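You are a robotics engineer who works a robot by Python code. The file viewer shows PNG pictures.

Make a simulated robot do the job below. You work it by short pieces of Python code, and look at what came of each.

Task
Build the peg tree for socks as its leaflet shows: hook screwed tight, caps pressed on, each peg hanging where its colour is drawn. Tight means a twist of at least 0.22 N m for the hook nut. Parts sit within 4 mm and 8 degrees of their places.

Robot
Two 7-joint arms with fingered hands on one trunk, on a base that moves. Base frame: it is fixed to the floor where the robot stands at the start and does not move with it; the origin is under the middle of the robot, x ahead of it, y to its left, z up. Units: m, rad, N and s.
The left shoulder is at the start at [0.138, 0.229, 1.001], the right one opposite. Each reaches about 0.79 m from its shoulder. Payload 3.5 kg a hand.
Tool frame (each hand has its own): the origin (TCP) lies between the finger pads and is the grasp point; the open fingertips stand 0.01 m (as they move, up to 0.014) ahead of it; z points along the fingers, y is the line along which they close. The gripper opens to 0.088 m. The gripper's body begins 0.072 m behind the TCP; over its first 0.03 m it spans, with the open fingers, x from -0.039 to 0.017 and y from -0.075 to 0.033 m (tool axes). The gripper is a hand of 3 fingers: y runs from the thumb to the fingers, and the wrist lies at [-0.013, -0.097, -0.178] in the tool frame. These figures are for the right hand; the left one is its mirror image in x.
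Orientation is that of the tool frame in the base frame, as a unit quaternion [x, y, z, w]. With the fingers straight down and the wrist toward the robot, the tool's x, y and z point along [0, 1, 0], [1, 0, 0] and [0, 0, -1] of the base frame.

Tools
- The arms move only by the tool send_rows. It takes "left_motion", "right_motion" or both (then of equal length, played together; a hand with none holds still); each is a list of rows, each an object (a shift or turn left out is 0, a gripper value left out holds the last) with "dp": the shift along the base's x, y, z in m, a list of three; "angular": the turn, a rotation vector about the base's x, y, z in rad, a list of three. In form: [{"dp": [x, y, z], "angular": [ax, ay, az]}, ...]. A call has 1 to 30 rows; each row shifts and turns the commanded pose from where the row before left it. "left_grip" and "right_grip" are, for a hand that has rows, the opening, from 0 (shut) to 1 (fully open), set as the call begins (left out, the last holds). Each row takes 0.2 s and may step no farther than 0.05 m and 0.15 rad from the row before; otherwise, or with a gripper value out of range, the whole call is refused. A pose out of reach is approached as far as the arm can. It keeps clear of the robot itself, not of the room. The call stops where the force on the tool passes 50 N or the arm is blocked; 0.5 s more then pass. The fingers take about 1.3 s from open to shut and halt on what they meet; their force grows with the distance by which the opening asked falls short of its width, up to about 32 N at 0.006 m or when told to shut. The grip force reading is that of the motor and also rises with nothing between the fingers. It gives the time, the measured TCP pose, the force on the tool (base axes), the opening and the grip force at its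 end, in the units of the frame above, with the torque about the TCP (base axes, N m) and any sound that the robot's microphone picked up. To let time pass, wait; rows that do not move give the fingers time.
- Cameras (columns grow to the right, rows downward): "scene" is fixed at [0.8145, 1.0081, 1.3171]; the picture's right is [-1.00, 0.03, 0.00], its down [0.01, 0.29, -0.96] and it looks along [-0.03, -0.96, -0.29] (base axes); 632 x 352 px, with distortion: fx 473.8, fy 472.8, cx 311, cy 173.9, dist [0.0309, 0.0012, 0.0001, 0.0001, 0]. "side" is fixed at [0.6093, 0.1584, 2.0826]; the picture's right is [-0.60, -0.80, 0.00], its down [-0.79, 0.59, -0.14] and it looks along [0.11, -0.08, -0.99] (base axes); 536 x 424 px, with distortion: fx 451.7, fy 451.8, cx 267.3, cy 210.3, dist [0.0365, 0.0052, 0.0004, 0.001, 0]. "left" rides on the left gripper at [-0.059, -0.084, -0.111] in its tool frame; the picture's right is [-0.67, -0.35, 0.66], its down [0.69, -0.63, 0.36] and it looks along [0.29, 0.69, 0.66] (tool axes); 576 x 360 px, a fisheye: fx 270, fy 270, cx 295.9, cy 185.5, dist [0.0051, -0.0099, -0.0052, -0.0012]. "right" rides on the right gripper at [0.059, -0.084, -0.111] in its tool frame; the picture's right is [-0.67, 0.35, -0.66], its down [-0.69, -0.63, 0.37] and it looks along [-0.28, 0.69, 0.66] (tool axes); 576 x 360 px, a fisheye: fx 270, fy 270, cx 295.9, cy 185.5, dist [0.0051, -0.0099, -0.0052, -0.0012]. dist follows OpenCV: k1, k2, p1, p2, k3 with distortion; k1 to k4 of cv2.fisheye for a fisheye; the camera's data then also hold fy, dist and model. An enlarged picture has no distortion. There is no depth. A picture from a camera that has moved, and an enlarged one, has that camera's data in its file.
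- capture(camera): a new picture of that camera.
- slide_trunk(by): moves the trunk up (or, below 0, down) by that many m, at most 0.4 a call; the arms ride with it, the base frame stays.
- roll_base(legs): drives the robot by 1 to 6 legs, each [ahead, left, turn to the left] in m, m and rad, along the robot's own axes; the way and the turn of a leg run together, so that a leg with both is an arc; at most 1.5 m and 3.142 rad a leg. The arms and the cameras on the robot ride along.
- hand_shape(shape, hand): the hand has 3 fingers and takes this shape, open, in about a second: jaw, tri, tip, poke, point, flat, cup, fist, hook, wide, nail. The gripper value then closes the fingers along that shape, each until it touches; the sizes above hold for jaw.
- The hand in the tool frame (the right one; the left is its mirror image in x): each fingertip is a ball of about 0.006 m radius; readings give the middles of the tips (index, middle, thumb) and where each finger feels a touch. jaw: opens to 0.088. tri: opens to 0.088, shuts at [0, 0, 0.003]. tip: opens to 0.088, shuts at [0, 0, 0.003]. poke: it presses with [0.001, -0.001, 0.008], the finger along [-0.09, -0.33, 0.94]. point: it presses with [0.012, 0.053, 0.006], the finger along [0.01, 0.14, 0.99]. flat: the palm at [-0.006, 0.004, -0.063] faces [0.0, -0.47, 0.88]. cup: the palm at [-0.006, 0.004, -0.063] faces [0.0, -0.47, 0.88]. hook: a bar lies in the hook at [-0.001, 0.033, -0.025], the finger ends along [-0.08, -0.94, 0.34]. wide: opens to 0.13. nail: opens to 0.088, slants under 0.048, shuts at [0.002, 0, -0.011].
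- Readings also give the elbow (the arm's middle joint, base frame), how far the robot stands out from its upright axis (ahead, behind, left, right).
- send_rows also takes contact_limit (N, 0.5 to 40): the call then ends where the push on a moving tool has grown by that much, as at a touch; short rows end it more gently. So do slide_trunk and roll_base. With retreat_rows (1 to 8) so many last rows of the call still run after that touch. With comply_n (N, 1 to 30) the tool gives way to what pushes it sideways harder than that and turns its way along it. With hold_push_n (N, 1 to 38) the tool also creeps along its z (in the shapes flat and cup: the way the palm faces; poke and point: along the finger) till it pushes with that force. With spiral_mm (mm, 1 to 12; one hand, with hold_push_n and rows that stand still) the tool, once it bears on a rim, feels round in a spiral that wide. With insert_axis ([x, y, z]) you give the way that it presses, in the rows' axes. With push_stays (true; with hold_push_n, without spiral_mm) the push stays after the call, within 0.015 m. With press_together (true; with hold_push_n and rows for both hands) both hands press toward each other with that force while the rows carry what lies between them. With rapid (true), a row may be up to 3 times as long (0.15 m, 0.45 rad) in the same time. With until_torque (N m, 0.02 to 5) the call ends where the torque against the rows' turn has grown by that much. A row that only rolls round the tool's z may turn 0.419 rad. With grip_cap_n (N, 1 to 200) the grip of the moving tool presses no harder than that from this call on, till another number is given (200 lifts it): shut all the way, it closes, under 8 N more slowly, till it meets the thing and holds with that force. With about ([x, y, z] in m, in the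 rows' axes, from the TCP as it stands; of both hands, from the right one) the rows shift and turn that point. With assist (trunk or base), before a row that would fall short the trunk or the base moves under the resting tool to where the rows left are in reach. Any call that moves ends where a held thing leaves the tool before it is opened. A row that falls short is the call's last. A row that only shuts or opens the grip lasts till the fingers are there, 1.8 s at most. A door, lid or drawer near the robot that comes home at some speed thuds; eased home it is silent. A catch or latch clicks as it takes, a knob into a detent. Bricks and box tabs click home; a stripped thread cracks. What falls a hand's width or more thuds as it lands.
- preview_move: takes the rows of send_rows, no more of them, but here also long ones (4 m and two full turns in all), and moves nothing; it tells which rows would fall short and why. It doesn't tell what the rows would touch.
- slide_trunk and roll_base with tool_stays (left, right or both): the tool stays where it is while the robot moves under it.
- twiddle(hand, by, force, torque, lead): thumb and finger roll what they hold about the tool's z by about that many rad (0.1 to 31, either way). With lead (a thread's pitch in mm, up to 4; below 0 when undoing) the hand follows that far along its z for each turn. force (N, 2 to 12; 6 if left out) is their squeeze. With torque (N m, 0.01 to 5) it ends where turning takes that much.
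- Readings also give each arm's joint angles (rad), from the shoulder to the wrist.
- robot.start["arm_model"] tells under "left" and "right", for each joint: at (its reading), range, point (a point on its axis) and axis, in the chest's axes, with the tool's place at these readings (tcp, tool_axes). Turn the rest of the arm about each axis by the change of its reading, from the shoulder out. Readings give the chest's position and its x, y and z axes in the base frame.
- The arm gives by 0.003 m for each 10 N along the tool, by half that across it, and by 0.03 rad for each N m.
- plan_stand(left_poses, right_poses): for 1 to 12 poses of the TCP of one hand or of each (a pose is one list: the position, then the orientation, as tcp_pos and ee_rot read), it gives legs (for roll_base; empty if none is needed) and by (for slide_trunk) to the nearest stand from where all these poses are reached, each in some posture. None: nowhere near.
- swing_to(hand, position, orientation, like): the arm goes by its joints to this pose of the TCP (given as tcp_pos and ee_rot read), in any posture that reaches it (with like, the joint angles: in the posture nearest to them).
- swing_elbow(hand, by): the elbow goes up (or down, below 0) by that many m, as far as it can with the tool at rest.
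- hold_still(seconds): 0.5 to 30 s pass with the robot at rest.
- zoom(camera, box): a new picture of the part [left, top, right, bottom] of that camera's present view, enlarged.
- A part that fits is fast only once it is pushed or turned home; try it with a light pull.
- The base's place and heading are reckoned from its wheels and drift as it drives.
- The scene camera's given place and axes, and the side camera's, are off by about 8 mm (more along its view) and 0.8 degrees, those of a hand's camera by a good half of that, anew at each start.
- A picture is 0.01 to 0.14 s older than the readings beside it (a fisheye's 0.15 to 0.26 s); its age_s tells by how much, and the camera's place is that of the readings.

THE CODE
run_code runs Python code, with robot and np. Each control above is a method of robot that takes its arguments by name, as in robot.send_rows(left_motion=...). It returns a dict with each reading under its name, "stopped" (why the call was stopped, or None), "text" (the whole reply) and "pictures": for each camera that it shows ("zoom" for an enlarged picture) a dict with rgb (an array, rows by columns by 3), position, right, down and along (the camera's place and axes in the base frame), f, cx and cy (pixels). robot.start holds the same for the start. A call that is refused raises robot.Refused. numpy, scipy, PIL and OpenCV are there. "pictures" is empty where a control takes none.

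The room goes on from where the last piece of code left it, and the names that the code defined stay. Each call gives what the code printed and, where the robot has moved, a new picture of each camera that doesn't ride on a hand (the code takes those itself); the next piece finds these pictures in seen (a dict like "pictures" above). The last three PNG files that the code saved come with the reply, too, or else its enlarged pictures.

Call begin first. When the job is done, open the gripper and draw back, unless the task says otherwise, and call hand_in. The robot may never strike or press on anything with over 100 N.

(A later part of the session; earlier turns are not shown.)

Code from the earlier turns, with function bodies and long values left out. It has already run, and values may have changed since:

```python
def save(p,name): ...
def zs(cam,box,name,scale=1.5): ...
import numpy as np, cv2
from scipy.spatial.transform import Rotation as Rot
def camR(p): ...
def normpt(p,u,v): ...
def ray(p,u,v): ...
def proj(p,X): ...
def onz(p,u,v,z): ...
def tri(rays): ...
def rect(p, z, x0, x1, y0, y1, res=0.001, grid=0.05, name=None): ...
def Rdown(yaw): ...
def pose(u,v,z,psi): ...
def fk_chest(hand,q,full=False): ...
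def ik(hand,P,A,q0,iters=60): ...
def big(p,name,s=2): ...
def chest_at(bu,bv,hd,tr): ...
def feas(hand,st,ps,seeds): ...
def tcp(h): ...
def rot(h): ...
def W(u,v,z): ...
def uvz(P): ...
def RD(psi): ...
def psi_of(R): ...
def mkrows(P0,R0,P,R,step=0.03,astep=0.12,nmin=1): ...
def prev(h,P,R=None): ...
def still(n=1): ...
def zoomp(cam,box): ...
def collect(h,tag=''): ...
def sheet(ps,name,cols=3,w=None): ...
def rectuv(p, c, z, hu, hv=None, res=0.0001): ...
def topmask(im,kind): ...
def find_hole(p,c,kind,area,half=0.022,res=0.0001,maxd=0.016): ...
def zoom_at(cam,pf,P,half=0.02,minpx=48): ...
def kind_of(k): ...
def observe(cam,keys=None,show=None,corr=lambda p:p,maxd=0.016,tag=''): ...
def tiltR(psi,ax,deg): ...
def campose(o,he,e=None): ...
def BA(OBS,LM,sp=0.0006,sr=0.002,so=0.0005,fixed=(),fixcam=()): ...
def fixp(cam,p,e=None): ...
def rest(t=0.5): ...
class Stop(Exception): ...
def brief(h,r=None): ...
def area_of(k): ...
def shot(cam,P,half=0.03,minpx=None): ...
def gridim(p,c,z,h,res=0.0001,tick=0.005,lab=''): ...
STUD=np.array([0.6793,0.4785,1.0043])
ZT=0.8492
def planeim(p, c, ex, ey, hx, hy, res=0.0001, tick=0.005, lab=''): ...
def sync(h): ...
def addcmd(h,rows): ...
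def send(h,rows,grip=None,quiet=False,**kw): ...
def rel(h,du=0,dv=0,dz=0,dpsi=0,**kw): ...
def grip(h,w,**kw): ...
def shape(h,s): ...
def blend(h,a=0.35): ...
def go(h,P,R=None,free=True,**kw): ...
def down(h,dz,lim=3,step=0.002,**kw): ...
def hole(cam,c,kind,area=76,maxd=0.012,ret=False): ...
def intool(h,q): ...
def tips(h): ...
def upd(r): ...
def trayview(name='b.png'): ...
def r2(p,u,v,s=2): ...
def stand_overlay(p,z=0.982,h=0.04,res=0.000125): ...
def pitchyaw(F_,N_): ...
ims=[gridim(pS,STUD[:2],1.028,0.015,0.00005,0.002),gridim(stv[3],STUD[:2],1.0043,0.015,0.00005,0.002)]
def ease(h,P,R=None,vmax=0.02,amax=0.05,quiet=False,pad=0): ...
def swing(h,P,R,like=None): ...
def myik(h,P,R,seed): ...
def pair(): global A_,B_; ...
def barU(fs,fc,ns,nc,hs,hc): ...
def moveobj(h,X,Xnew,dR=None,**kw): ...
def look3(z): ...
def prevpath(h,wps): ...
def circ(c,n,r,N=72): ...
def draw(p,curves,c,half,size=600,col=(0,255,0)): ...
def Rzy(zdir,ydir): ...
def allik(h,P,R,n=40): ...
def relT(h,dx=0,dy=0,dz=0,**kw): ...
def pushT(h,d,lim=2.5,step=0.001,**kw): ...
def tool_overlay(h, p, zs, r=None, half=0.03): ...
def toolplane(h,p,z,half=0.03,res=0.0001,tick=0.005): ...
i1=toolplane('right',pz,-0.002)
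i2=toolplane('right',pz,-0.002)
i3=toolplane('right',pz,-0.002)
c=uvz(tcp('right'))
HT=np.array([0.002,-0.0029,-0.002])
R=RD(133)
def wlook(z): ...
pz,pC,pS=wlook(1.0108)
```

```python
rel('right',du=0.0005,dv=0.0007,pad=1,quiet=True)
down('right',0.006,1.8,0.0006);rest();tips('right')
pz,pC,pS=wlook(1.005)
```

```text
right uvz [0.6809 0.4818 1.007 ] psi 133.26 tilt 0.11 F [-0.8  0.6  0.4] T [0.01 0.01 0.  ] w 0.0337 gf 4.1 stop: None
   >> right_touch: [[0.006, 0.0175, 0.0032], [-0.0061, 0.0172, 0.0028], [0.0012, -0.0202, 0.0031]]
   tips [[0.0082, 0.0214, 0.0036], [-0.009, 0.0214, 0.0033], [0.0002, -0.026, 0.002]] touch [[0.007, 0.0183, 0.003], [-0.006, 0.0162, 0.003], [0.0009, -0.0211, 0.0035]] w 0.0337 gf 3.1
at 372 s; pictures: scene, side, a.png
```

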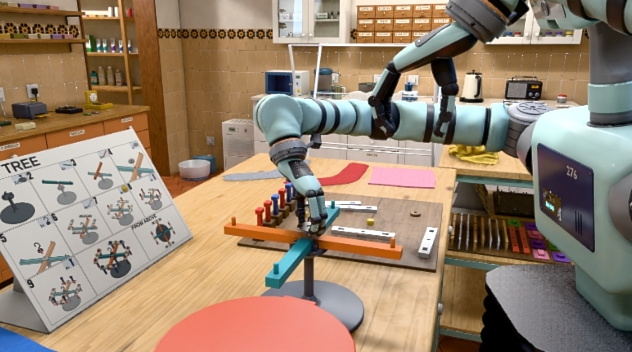

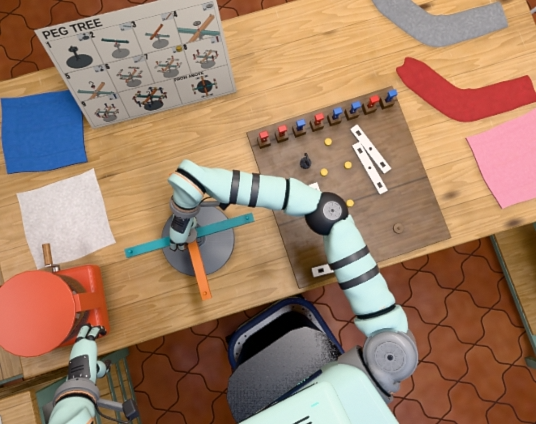

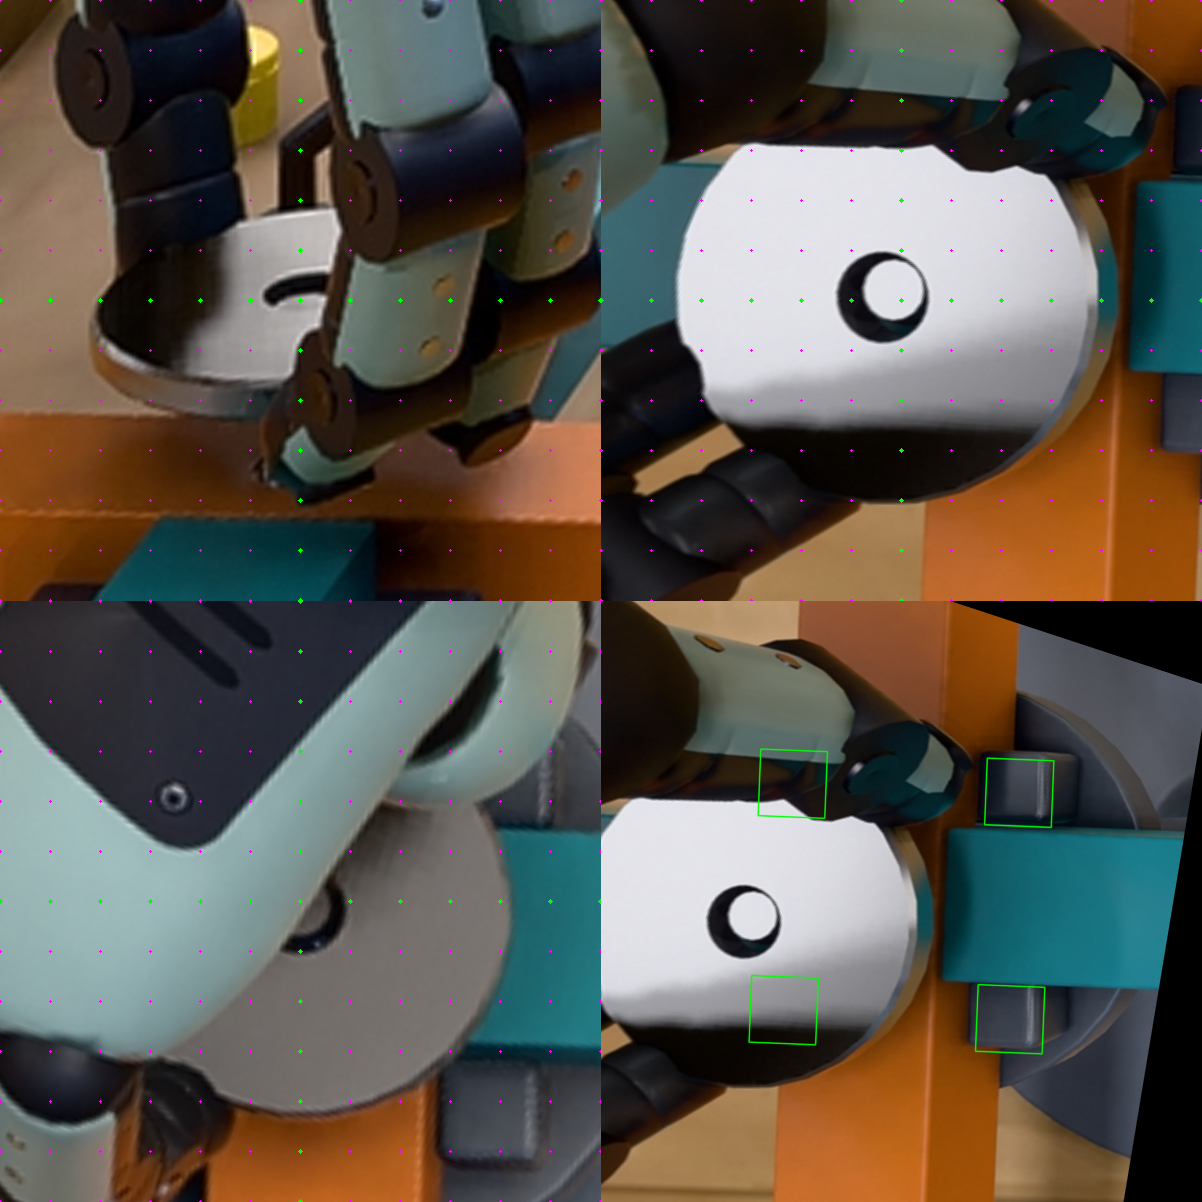

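```python
rel('right',du=0.0003,quiet=True)
r=down('right',0.011,2.0,0.0008);rest();tips('right')
pz,pC,pS=wlook(0.998)
```

```text
right uvz [0.6811 0.4813 0.9999] psi 133.26 tilt 0.11 F [-0.3 -0.4 -0.3] T [ 0.02 -0.    0.03] w 0.034 gf 5.0 stop: stopped in row 11 (right hand): the force on the tool changed by as much as was asked; the commanded pose now lies on the row's line, as far along as the tool got
   >> right_touch: [[0.0069, 0.0184, 0.0032], [-0.0064, 0.0177, 0.0041], [0.0012, -0.0213, 0.0017]] | stopped in row 11 (right hand): the force on the tool changed by as much as was asked; the commanded pose now lies on the row's line, as far along as the tool got
   tips [[0.0074, 0.0221, 0.0035], [-0.009, 0.0214, 0.0033], [-0.0003, -0.0259, 0.0029]] touch [[0.0075, 0.0193, 0.0044], [-0.0063, 0.0165, 0.0024], [0.0011, -0.0204, 0.0022]] w 0.0325 gf 4.0
at 375 s; pictures: scene, side, a.png
```

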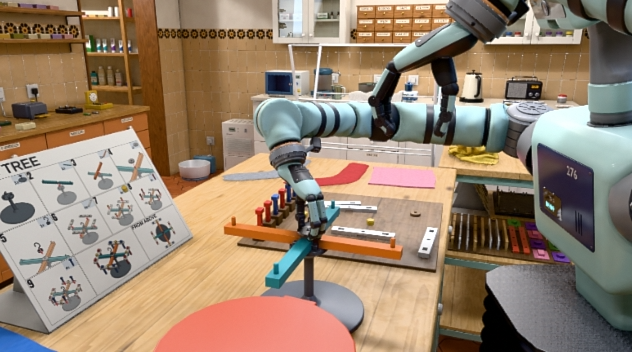

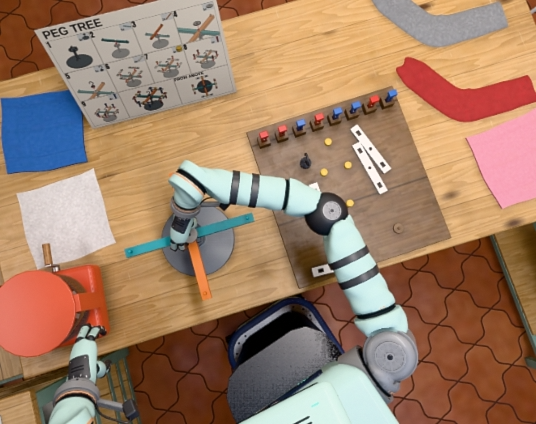

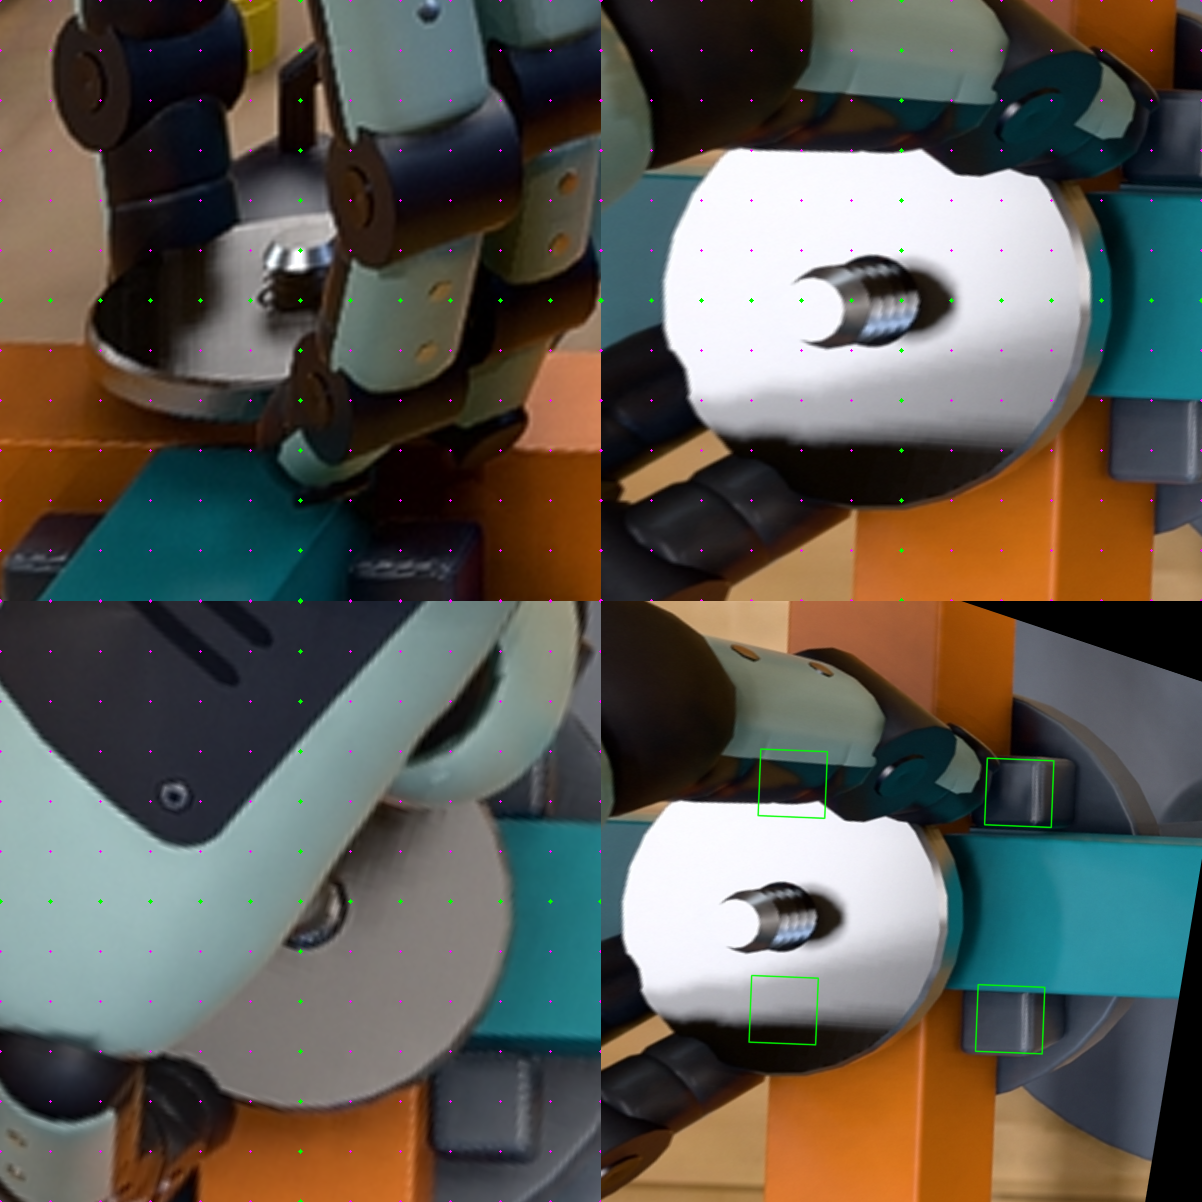

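```python
rel('right',dz=0.001,quiet=True)
grip('right',0.047,quiet=True);grip('right',0.058,quiet=True);rest()
rel('right',dz=0.07,step=0.012);rest()
pz,pC,pS=wlook(0.9915)
go('right',W(0.68,0.42,1.10),RD(180+17));rest()
ims=[]
for s in('tri','tip','jaw'):
    shape('right',s);grip('right',0.032,quiet=True);rest()
    R=rot('right');c=uvz(tcp('right')+R.apply([0,0,-0.035]));p=shot('scene',W(*c),0.07)
    ims.append(planeim(p,c,uvz(R.apply([0,1,0])),uvz(R.apply([0,0,-1])),0.06,0.055,0.0002,0.005,s))
sheet(ims,'b.png',3)
```

```text
right uvz [0.6805 0.4827 1.0688] psi 133.26 tilt 0.11 F [ 0.3 -0.8  0. ] T [-0.03  0.01 -0.01] w 0.059 gf 0.0 stop: None
Traceback (most recent call last):
  File "code87", line 5, in <module>
    go('right',W(0.68,0.42,1.10),RD(180+17));rest()
    ~~^^^^^^^^^^^^^^^^^^^^^^^^^^^^^^^^^^^^^^
Stop: right hand would fall short: row 10 (row 10: joint 6 at its end (1 is at the shoulder); short by 0.007 m and 0.105 rad; no clear posture reaches the last pose from here; it does with the base 0.1 m ahead and 0.0 to the left; it does with the tool turned by [0.0, -0.262, 0.0] rad about the base axes; with assist the robot looks for a place from which the rows are in reach)
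right fingertips at the last pose, as now bent (base frame): [[0.742, 0.179, 1.096], [0.743, 0.195, 1.097], [0.814, 0.185, 1.097]]
at 380 s; pictures: scene, side, a.png
```

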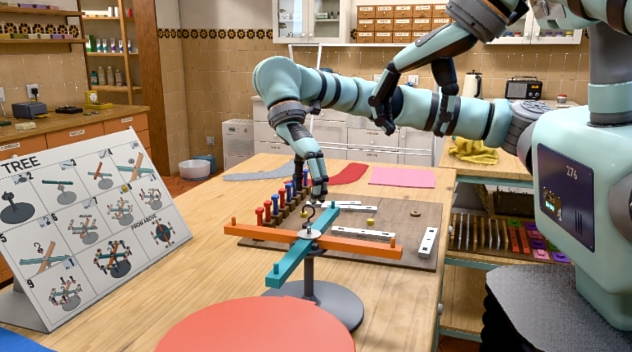

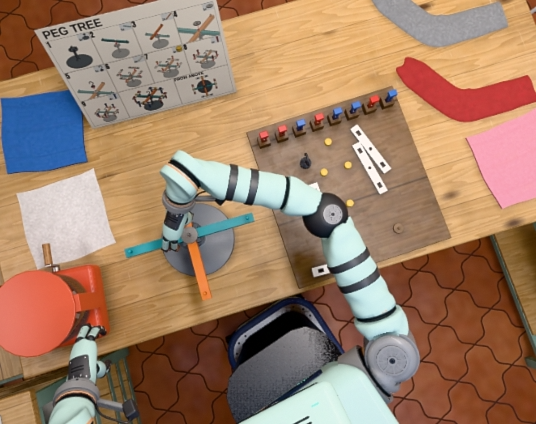

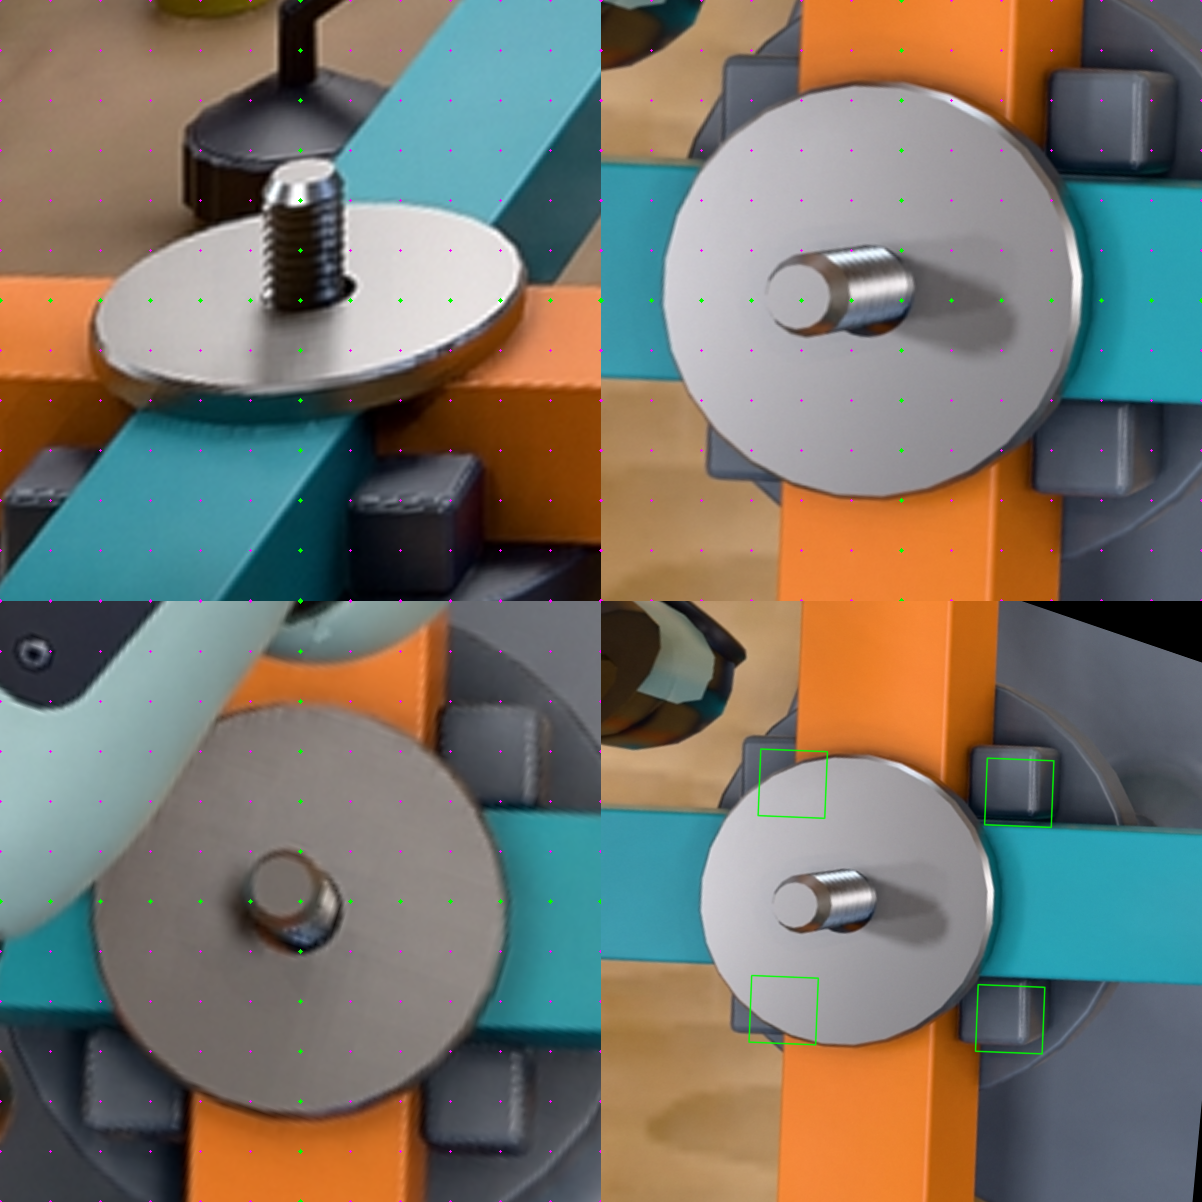

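```python
go('right',W(0.68,0.25,1.10),RD(120))
ims=[]
for s in('tri','tip','nail'):
    shape('left',s);grip('left',0.032,quiet=True);rest()
    R=rot('left');c=uvz(tcp('left')+R.apply([0,0,-0.035]));p=shot('scene',W(*c),0.07)
    ims.append(planeim(p,c,uvz(R.apply([0,-1,0])),uvz(R.apply([0,0,-1])),0.06,0.055,0.0002,0.005,s))
sheet(ims,'b.png',3)
```

```text
right uvz [0.6798 0.2495 1.0978] psi 119.89 tilt 0.34 F [ 1.   0.2 -0.4] T [-0.02 -0.01  0.  ] w 0.0589 gf 0.1 stop: None
at 393 s; pictures: scene, side, b.png
```

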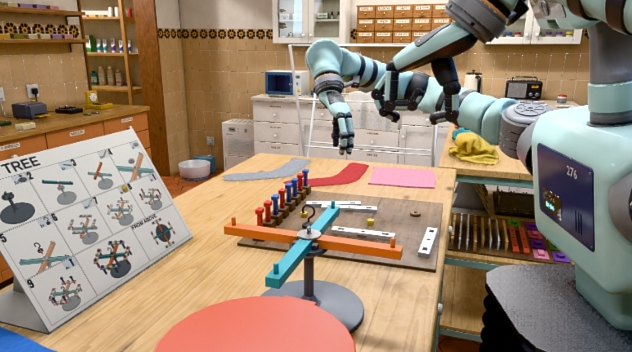

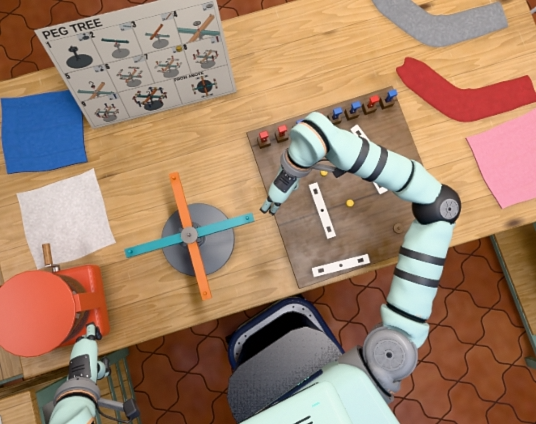

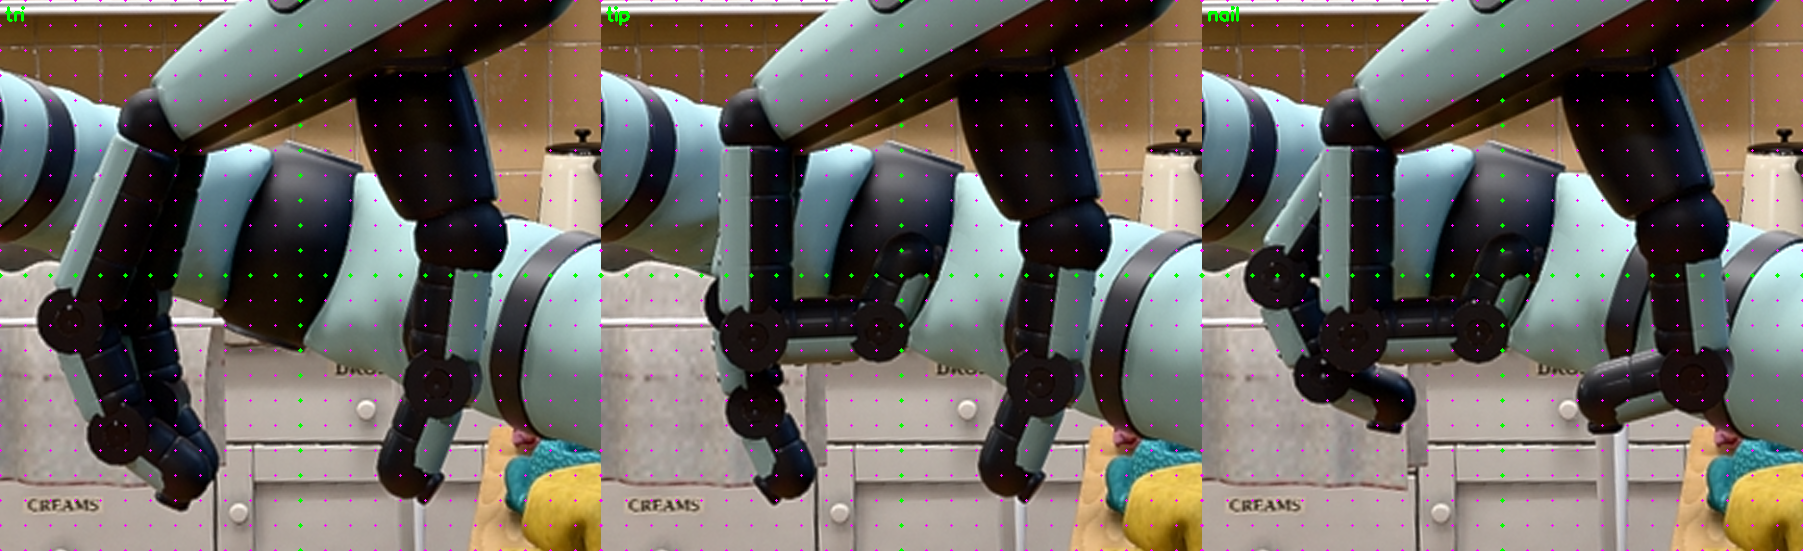

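```python
shape('left','tri')
def rng_test(h,P,ps0,sgn,n=20):
    pre=[(np.array(P)+W(0,0,0.08),RD(ps0)),(np.array(P),RD(ps0))]
    return prevpath(h,pre+[(np.array(P),RD(ps0+sgn*15*(i+1))) for i in range(n)])
Pn=W(STUD[0],STUD[1],1.005)
print(rng_test('right',Pn,120,1,12)[:200]);print(rng_test('right',Pn,120,-1,16)[:200])
print(rng_test('left',Pn,0,1,14)[:200]);print(rng_test('left',Pn,0,-1,16)[:200])
HK=np.array([0.7849,0.1317,0.862])
go('right',W(HK[0],HK[1],0.99),RD(90),grip=0.052/0.088);go('right',W(HK[0],HK[1],0.945),step=0.02);rest()
pz=shot('right',W(*HK)+W(0,0,0.02),0.05);pC=shot('scene',W(*HK));
cur=[circ(HK,(0,0,1),0.016),circ((HK[0],HK[1],ZT),(0,0,1),0.016)]
sheet([draw(pz,cur,HK+[0,0,0.015],0.05,800),draw(pC,cur,HK+[0,0,0.015],0.05,800)],'a.png',2)
```

```text
right hand would fall short: row 7, 8, 9, 10, 11, 12, 13, 14 (row 7: joint 6 at its end (1 is at the shoulder); short by 0.002 m and 0.14 rad; another posture of the arm reaches the last pose; with as
right hand would fall short: row 7, 8, 9, 10, 11, 12, 13, 14, 15, 16, 17, 18 (row 7: joint 5, 7 at its end (1 is at the shoulder); short by 0.002 m and 0.122 rad; no clear posture reaches the last pos
left hand would fall short: row 9, 10, 11, 12, 13, 14, 15, 16 (row 9: the arm would meet the robot's body; short by 0.0 m and 0.279 rad; another posture of the arm reaches the last pose; with assist t
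left hand would fall short: row 12, 13, 14, 15, 16, 17, 18 (row 12: joint 5 at its end (1 is at the shoulder); short by 0.002 m and 0.279 rad; another posture of the arm reaches the last pose; with as
right uvz [0.7854 0.1319 0.9917] psi 90.11 tilt 0.23 F [-0.3  0.   0. ] T [ 0.   -0.01 -0.03] w 0.0529 gf 0.0 stop: None
right uvz [0.7859 0.1334 0.9448] psi 89.77 tilt 0.11 F [ 0.7 -0.1 -1.1] T [0.   0.02 0.04] w 0.0529 gf 0.1 stop: None
at 397 s; pictures: scene, side, a.png
```

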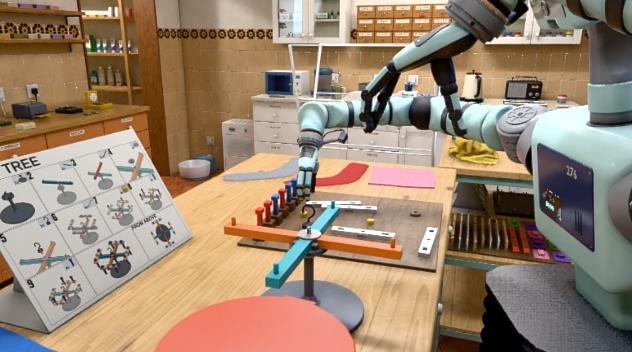

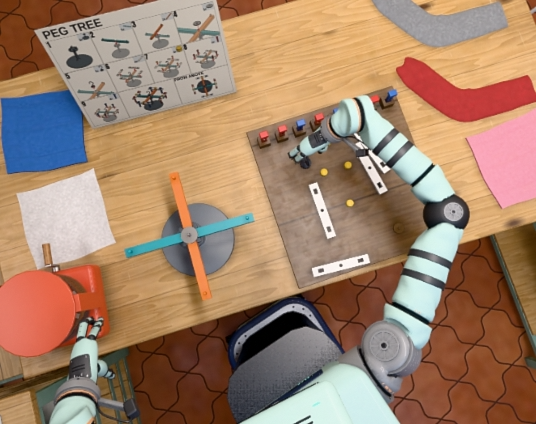

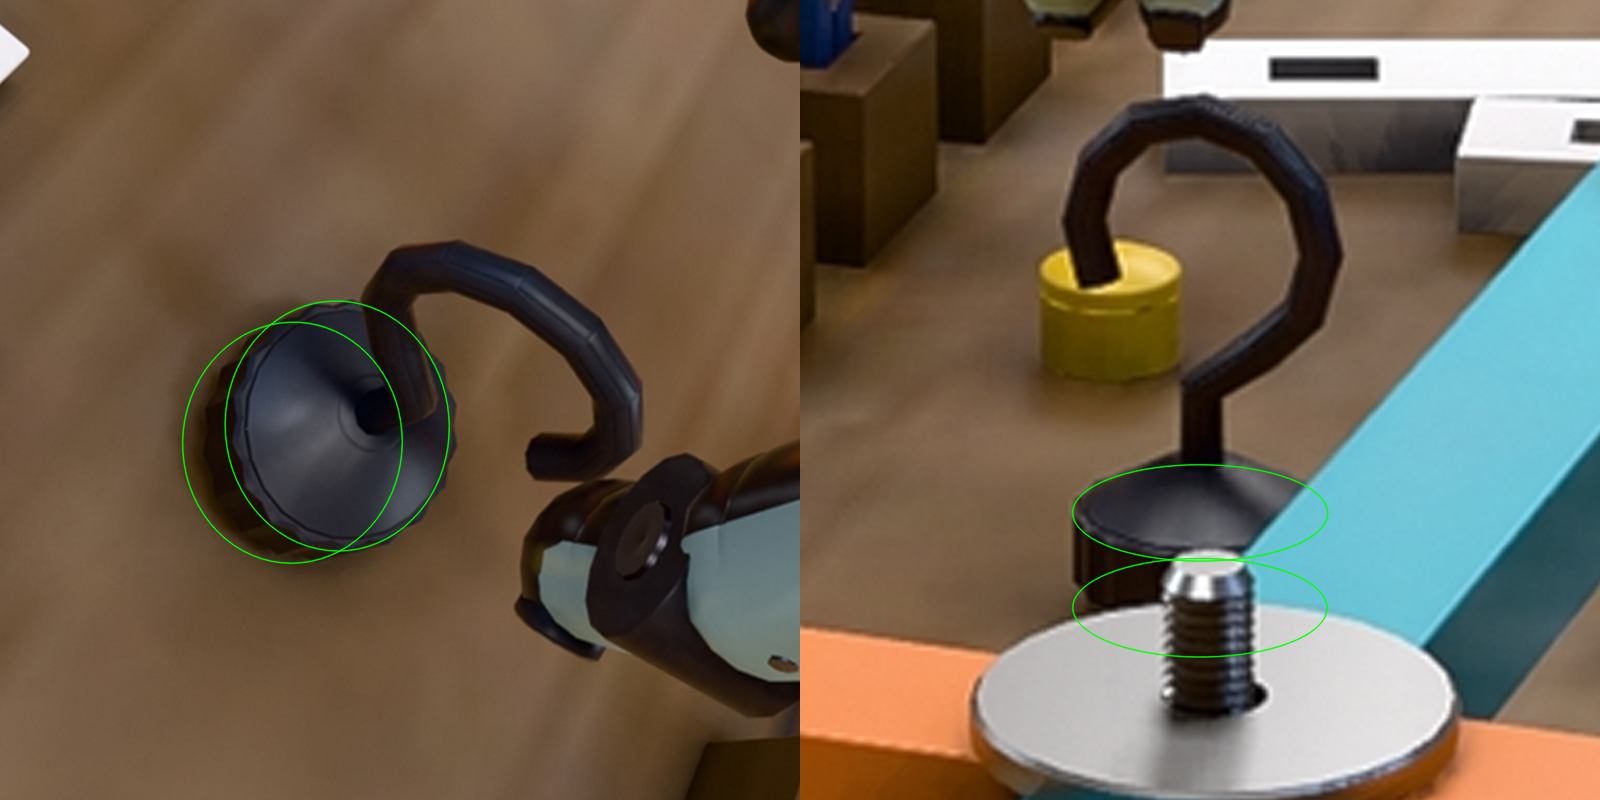

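```python
go('right',W(0.76,0.12,1.10),RD(90),quiet=True)
P=W(0.76,0.10,1.12);q,e,el=myik('right',P,RD(50),[1.7,1.7,-1.2,1.7,2.3,-1.5,0.3]);print(q,e,el)
swing('right',P,RD(50),q)
print(rng_test('right',Pn,90,1,12)[:160]);print(rng_test('right',Pn,90,-1,16)[:160])
```

```text
[ 1.6478  1.7147 -1.1729  1.5885  2.4691 -1.4134  0.0662] 0.0001307821027922827 [ 0.4578 -0.1033  1.2229]
right uvz [0.7593 0.1011 1.1205] psi 49.99 tilt 0.26 F [-0.5  0.8  0.5] T [ 0.   -0.01  0.01] w 0.0529 gf 0.0 stop: None
   q [1.562, 1.719, -1.066, 1.595, 2.468, -1.435, 0.086] elbow [ 0.4548 -0.1044  1.2175]
right hand would fall short: row 8, 9, 10, 11, 12, 13, 14 (row 8: joint 5 at its end (1 is at the shoulder); short by 0.002 m and 0.297 rad; another posture of 
right hand would fall short: row 13, 14, 15, 16, 17, 18 (row 13: the arm would meet the robot's body; short by 0.0 m and 0.227 rad; no clear posture reaches the
at 404 s; pictures: scene, side
```

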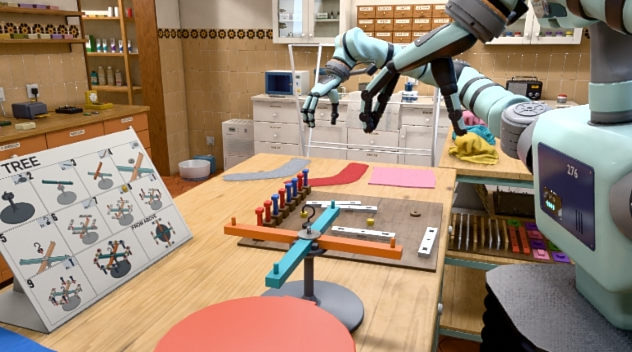

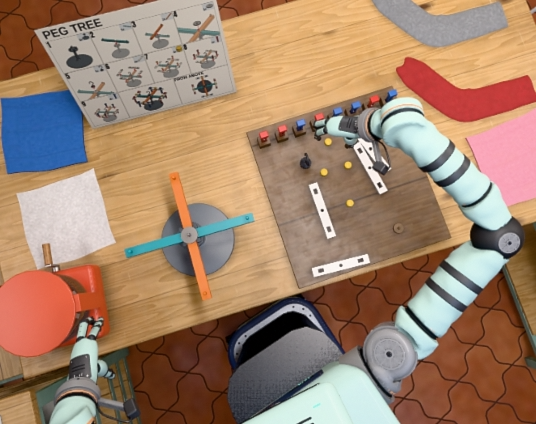

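```python
go('right',W(HK[0],HK[1],0.99),RD(90),quiet=True);go('right',W(HK[0],HK[1],0.94),step=0.02);rest()
pz=shot('right',W(*HK)+W(0,0,0.02),0.05)
a=draw(pz,[circ(HK,(0,0,1),0.016)],HK+[0,0,0.015],0.05,600)
r=send('right',[{'dp':[0,0,-0.003]}]*24,contact_limit=2.5);rest()
pz=shot('right',W(*HK),0.04)
zt=uvz(tcp('right'))[2]-0.8622
sheet([a,toolplane('right',pz,zt)],'a.png',2)
big(fixp('right',robot.capture(camera='right')['pictures']['right']),'b.png')
```

```text
right uvz [0.7835 0.1315 0.9397] psi 89.88 tilt 0.41 F [-0.2 -0.9 -0.8] T [ 0.01 -0.02  0.  ] w 0.0529 gf 0.2 stop: None
right uvz [0.784  0.1331 0.8669] psi 89.88 tilt 0.41 F [-0.3  0.1  0.3] T [ 0.05 -0.02 -0.01] w 0.0529 gf 0.0 stop: None
at 413 s; pictures: scene, side, a.png, b.png
```

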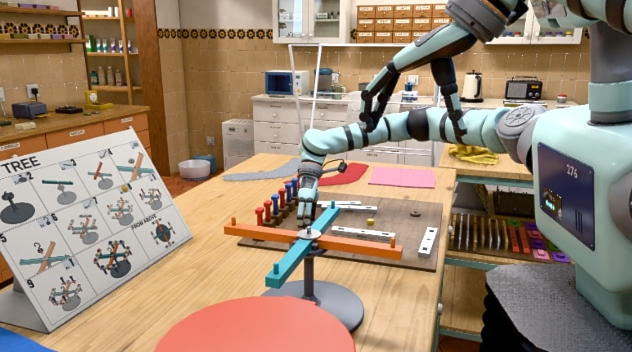

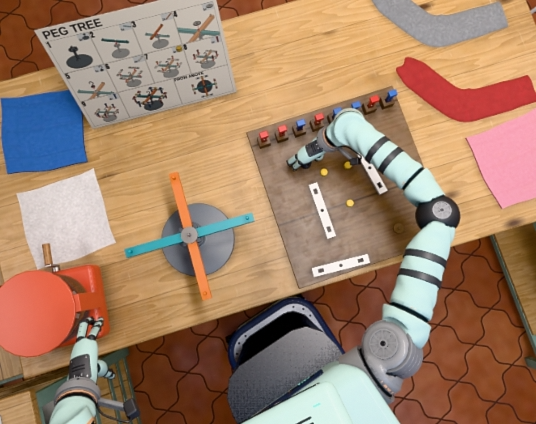

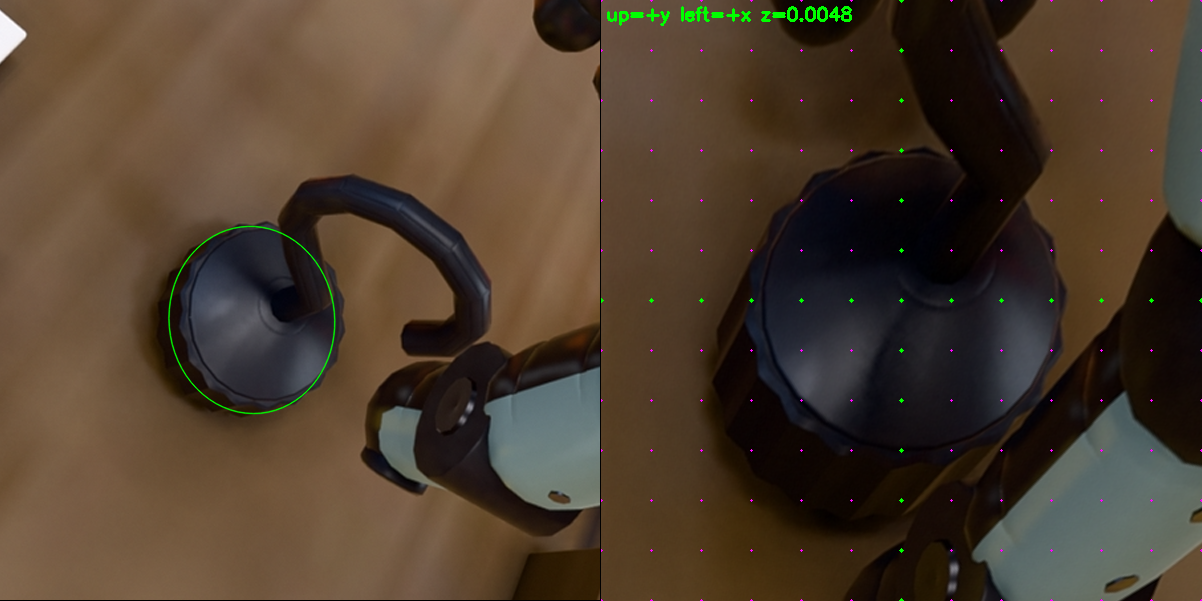

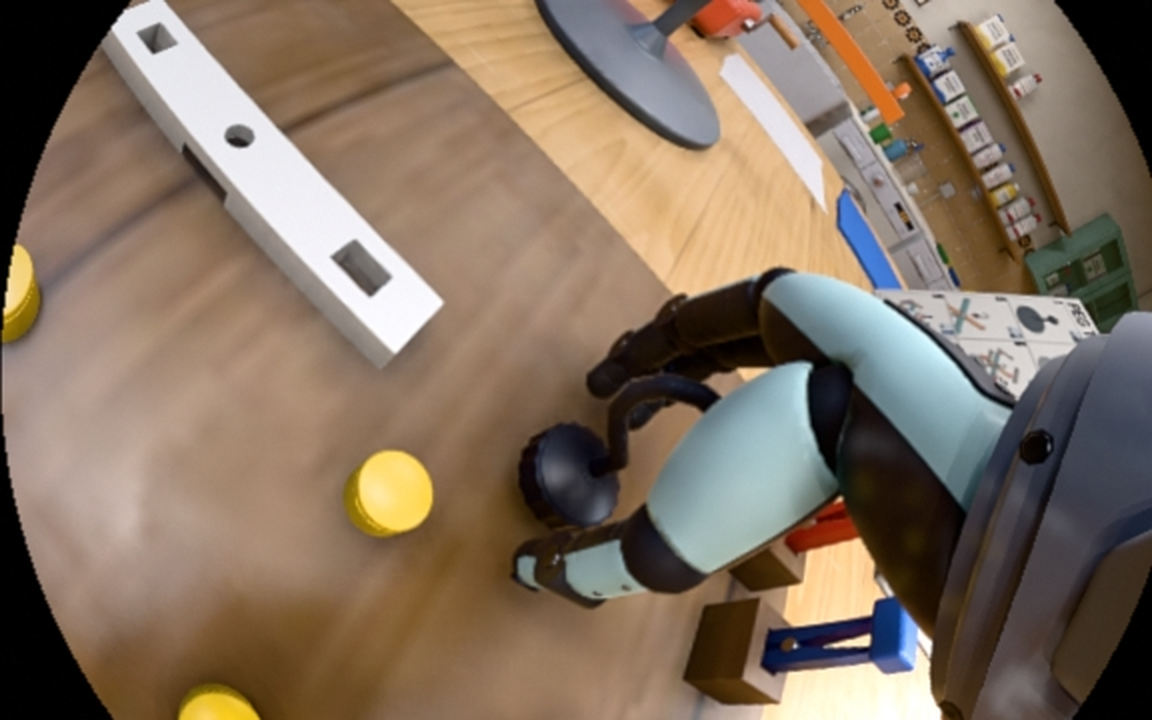

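```python
relT('right',dx=-0.0005,quiet=True)
r=down('right',0.0065,2.5,0.001);rest()
send('right',still(1),grip=0,grip_cap_n=7,quiet=True);rest();tips('right')
send('right',still(2),grip=0,grip_cap_n=10,quiet=True);tips('right')
pz=shot('right',tcp('right'),0.04);zt=uvz(tcp('right'))[2]-0.8622;i1=toolplane('right',pz,zt)
rel('right',dz=0.012,step=0.002);rest(1);tips('right')
pz=shot('right',tcp('right'),0.04);i2=toolplane('right',pz,zt)
sheet([i1,i2],'a.png',2)
```

```text
right uvz [0.7856 0.1309 0.8614] psi 89.88 tilt 0.32 F [0.6 0.1 0.6] T [-0.01 -0.    0.03] w 0.0529 gf 0.1 stop: None
   tips [[0.0076, 0.0169, 0.0037], [-0.0082, 0.017, 0.0027], [0.0001, -0.0199, 0.0024]] touch [[0.0073, 0.013, 0.0034], [-0.0059, 0.0129, 0.0029], [0.0011, -0.0165, 0.0015]] w 0.0239 gf 7.4
   tips [[0.007, 0.016, 0.0031], [-0.0084, 0.0161, 0.0031], [0.0005, -0.0198, 0.0016]] touch [[0.0064, 0.0126, 0.0032], [-0.0063, 0.0124, 0.003], [0.002, -0.0166, 0.0021]] w 0.0244 gf 9.7
right uvz [0.7862 0.1325 0.8732] psi 89.88 tilt 0.32 F [-0.1  0.9  0.1] T [ 0.05  0.02 -0.04] w 0.0238 gf 10.7 stop: None
   >> right_touch: [[0.007, 0.0128, 0.0041], [-0.0048, 0.0118, 0.0028], [0.0018, -0.0155, 0.0019]]
   tips [[0.0077, 0.0167, 0.0029], [-0.0073, 0.0156, 0.0023], [0.0005, -0.0198, 0.0016]] touch [[0.0077, 0.0131, 0.0032], [-0.0044, 0.0122, 0.0029], [0.0024, -0.0156, 0.0016]] w 0.0238 gf 9.8
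at 421 s; pictures: scene, side, a.png
```

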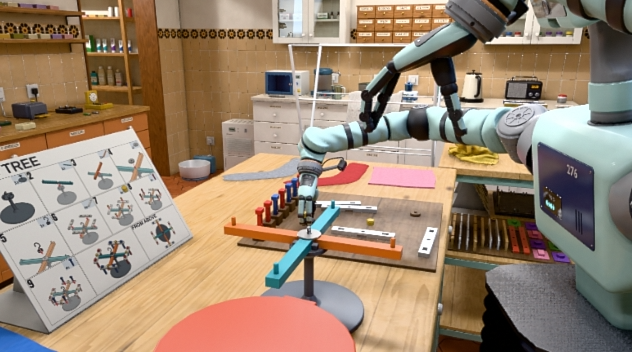

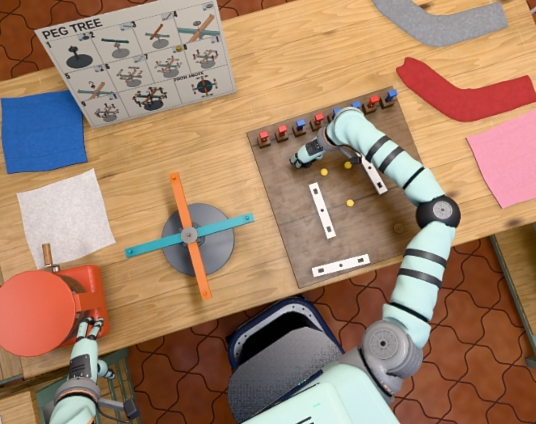

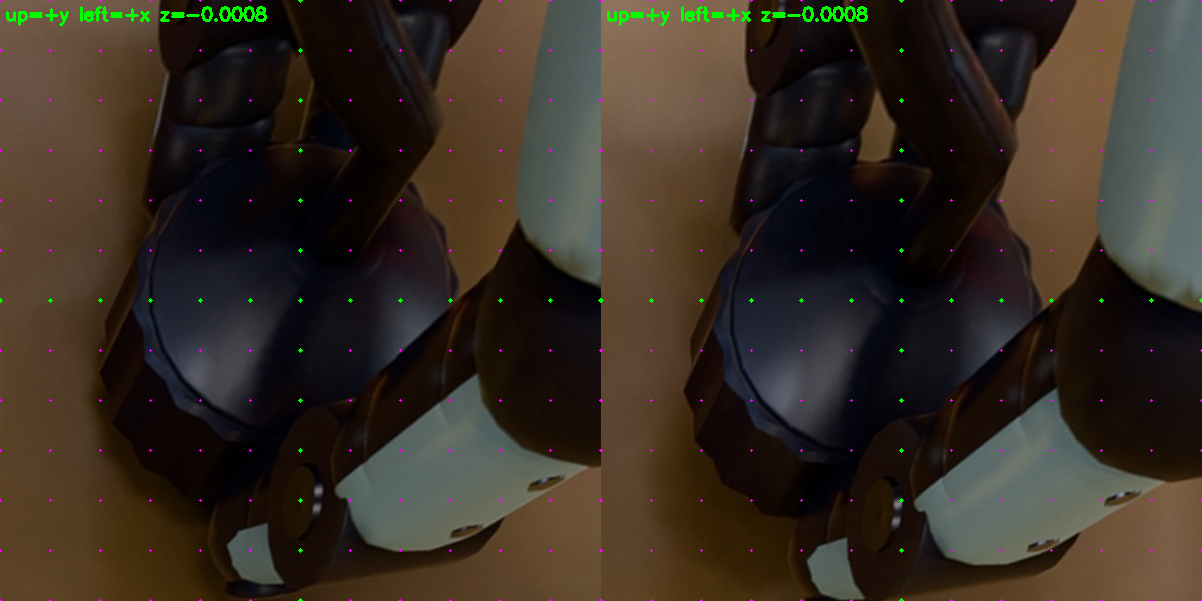

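```python
MOUNT={}
for h in('left','right'):
    p=fixp(h,robot.capture(camera=h)['pictures'][h]);MOUNT[h]=(rot(h).inv().apply(p['position']-tcp(h)),rot(h).inv().as_matrix()@camR(p));print(MOUNT[h][0])
def toolpose(h,p):
    t,M=MOUNT[h];R=Rot.from_matrix(camR(p)@M.T);return p['position']-R.apply(t),R
def toolplane(h,p,z,half=0.03,res=0.0001,tick=0.005):
    P,R=toolpose(h,p);return planeim(p,uvz(P+R.apply([0,0,z])),uvz(R.apply([-1,0,0])),uvz(R.apply([0,1,0])),half,half,res,tick,'up=+y left=+x z=%.4f'%z)
HT=np.array([0.002,-0.0012,0.012])  # nut bottom centre in tool
ease('right',W(0.775,0.14,1.06),vmax=0.02,quiet=True)
R=RD(155);ease('right',W(STUD[0],STUD[1],1.05)-R.apply(HT),R,vmax=0.022,amax=0.08,quiet=True)
ease('right',W(STUD[0],STUD[1],1.016)-R.apply(HT),R,vmax=0.008,pad=3);tips('right')
# left camera to a low view from the robot's side
def leftlook(P,R):
    go('left',P,R);rest()
c=np.array([STUD[0],STUD[1],1.03]);pC=shot('scene',W(*c));pz=shot('right',W(*c),0.04);pS=shot('side',W(*c))
sheet([planeim(pC,c,(-1,0,0),(0,0,1),0.045,0.055,0.00015),toolplane('right',pz,-0.001),gridim(pS,c[:2],1.029,0.03)],'a.png',3)
big(fixp('left',robot.capture(camera='left')['pictures']['left']),'b.png')
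```

```text
[-0.063  -0.0831 -0.1082]
[ 0.0624 -0.0888 -0.1091]
Traceback (most recent call last):
  File "code93", line 10, in <module>
    R=RD(155);ease('right',W(STUD[0],STUD[1],1.05)-R.apply(HT),R,vmax=0.022,amax=0.08,quiet=True)
              ~~~~^^^^^^^^^^^^^^^^^^^^^^^^^^^^^^^^^^^^^^^^^^^^^^^^^^^^^^^^^^^^^^^^^^^^^^^^^^^^^^^
Stop: right hand would fall short: row 22 (row 22: joint 5 at its end (1 is at the shoulder); short by 0.011 m and 0.035 rad; another posture of the arm reaches the last pose; with assist the robot looks for a place from which the rows are in reach)
right fingertips at the last pose, as now bent (base frame): [[0.778, 0.251, 1.059], [0.788, 0.26, 1.058], [0.809, 0.23, 1.059]]
at 425 s; pictures: scene, side
```

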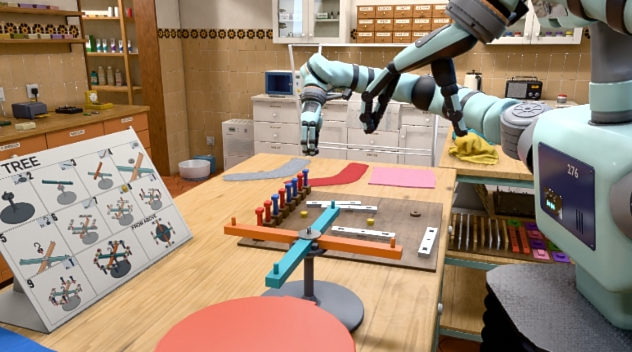

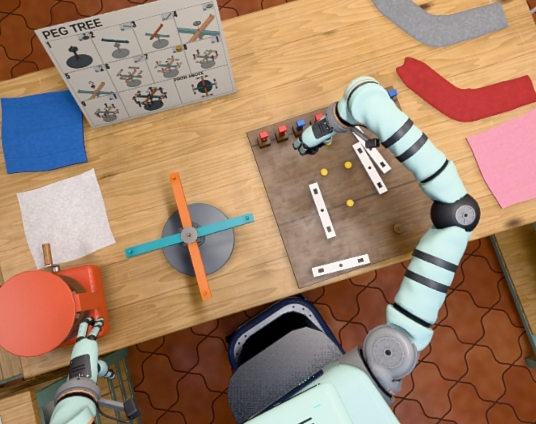

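```python
ease('right',W(0.68,0.46,1.06),RD(110),vmax=0.022,amax=0.08,quiet=True)
R=RD(140);ease('right',W(STUD[0],STUD[1],1.016)-R.apply(HT),R,vmax=0.008,amax=0.08,pad=3);tips('right')
for P,ps in [(W(0.52,0.54,1.08),0),(W(0.53,0.56,1.08),-10),(W(0.55,0.60,1.08),-20)]:
    try: go('left',P,RD(ps));break
    except Stop as e: print(str(e)[:100])
rest()
def nutlook():
    c=np.array([STUD[0],STUD[1],1.03]);pC=shot('scene',W(*c));pz=shot('right',W(*c),0.04);pL=shot('left',W(*c),0.05)
    ims=[]
    for p in(pC,pL):
        d=uvz(W(*c)-p['position']);d[2]=0;d/=np.linalg.norm(d);ex=np.array([d[1],-d[0],0]);
        ims.append(planeim(p,c,ex,(0,0,1),0.035,0.055,0.000125,0.005,'right=(%.2f,%.2f)'%(ex[0],ex[1])))
    sheet(ims+[toolplane('right',pz,-0.001)],'a.png',3)
nutlook()
```

```text
right uvz [0.6785 0.4825 1.0279] psi 140.35 tilt 0.41 F [-0.3  0.4  0.1] T [ 0.02  0.01 -0.02] w 0.0214 gf 10.0 stop: None
   >> left_mean force: [-0.26, 0.27, -0.46] | right_mean force: [-0.12, -0.2, 0.2] | right_touch: [[0.0067, 0.0126, 0.0035], [-0.0058, 0.0124, 0.0032], [0.0002, -0.0161, 0.0035]]
   tips [[0.0079, 0.0167, 0.0039], [-0.0078, 0.0147, 0.0035], [0.0, -0.0199, 0.0026]] touch [[0.0067, 0.0126, 0.0035], [-0.0058, 0.0124, 0.0032], [0.0002, -0.0161, 0.0035]] w 0.0214 gf 10.0
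left uvz [0.5218 0.5411 1.0808] psi 0.00 tilt 0.32 F [ 0.5 -0.3 -0.2] T [0.03 0.02 0.01] w 0.0863 gf 0.0 stop: None
   >> right_touch: [[0.0069, 0.0132, 0.0042], [-0.0058, 0.0125, 0.0027], [0.0023, -0.0155, 0.0033]]
at 437 s; pictures: scene, side, a.png
```

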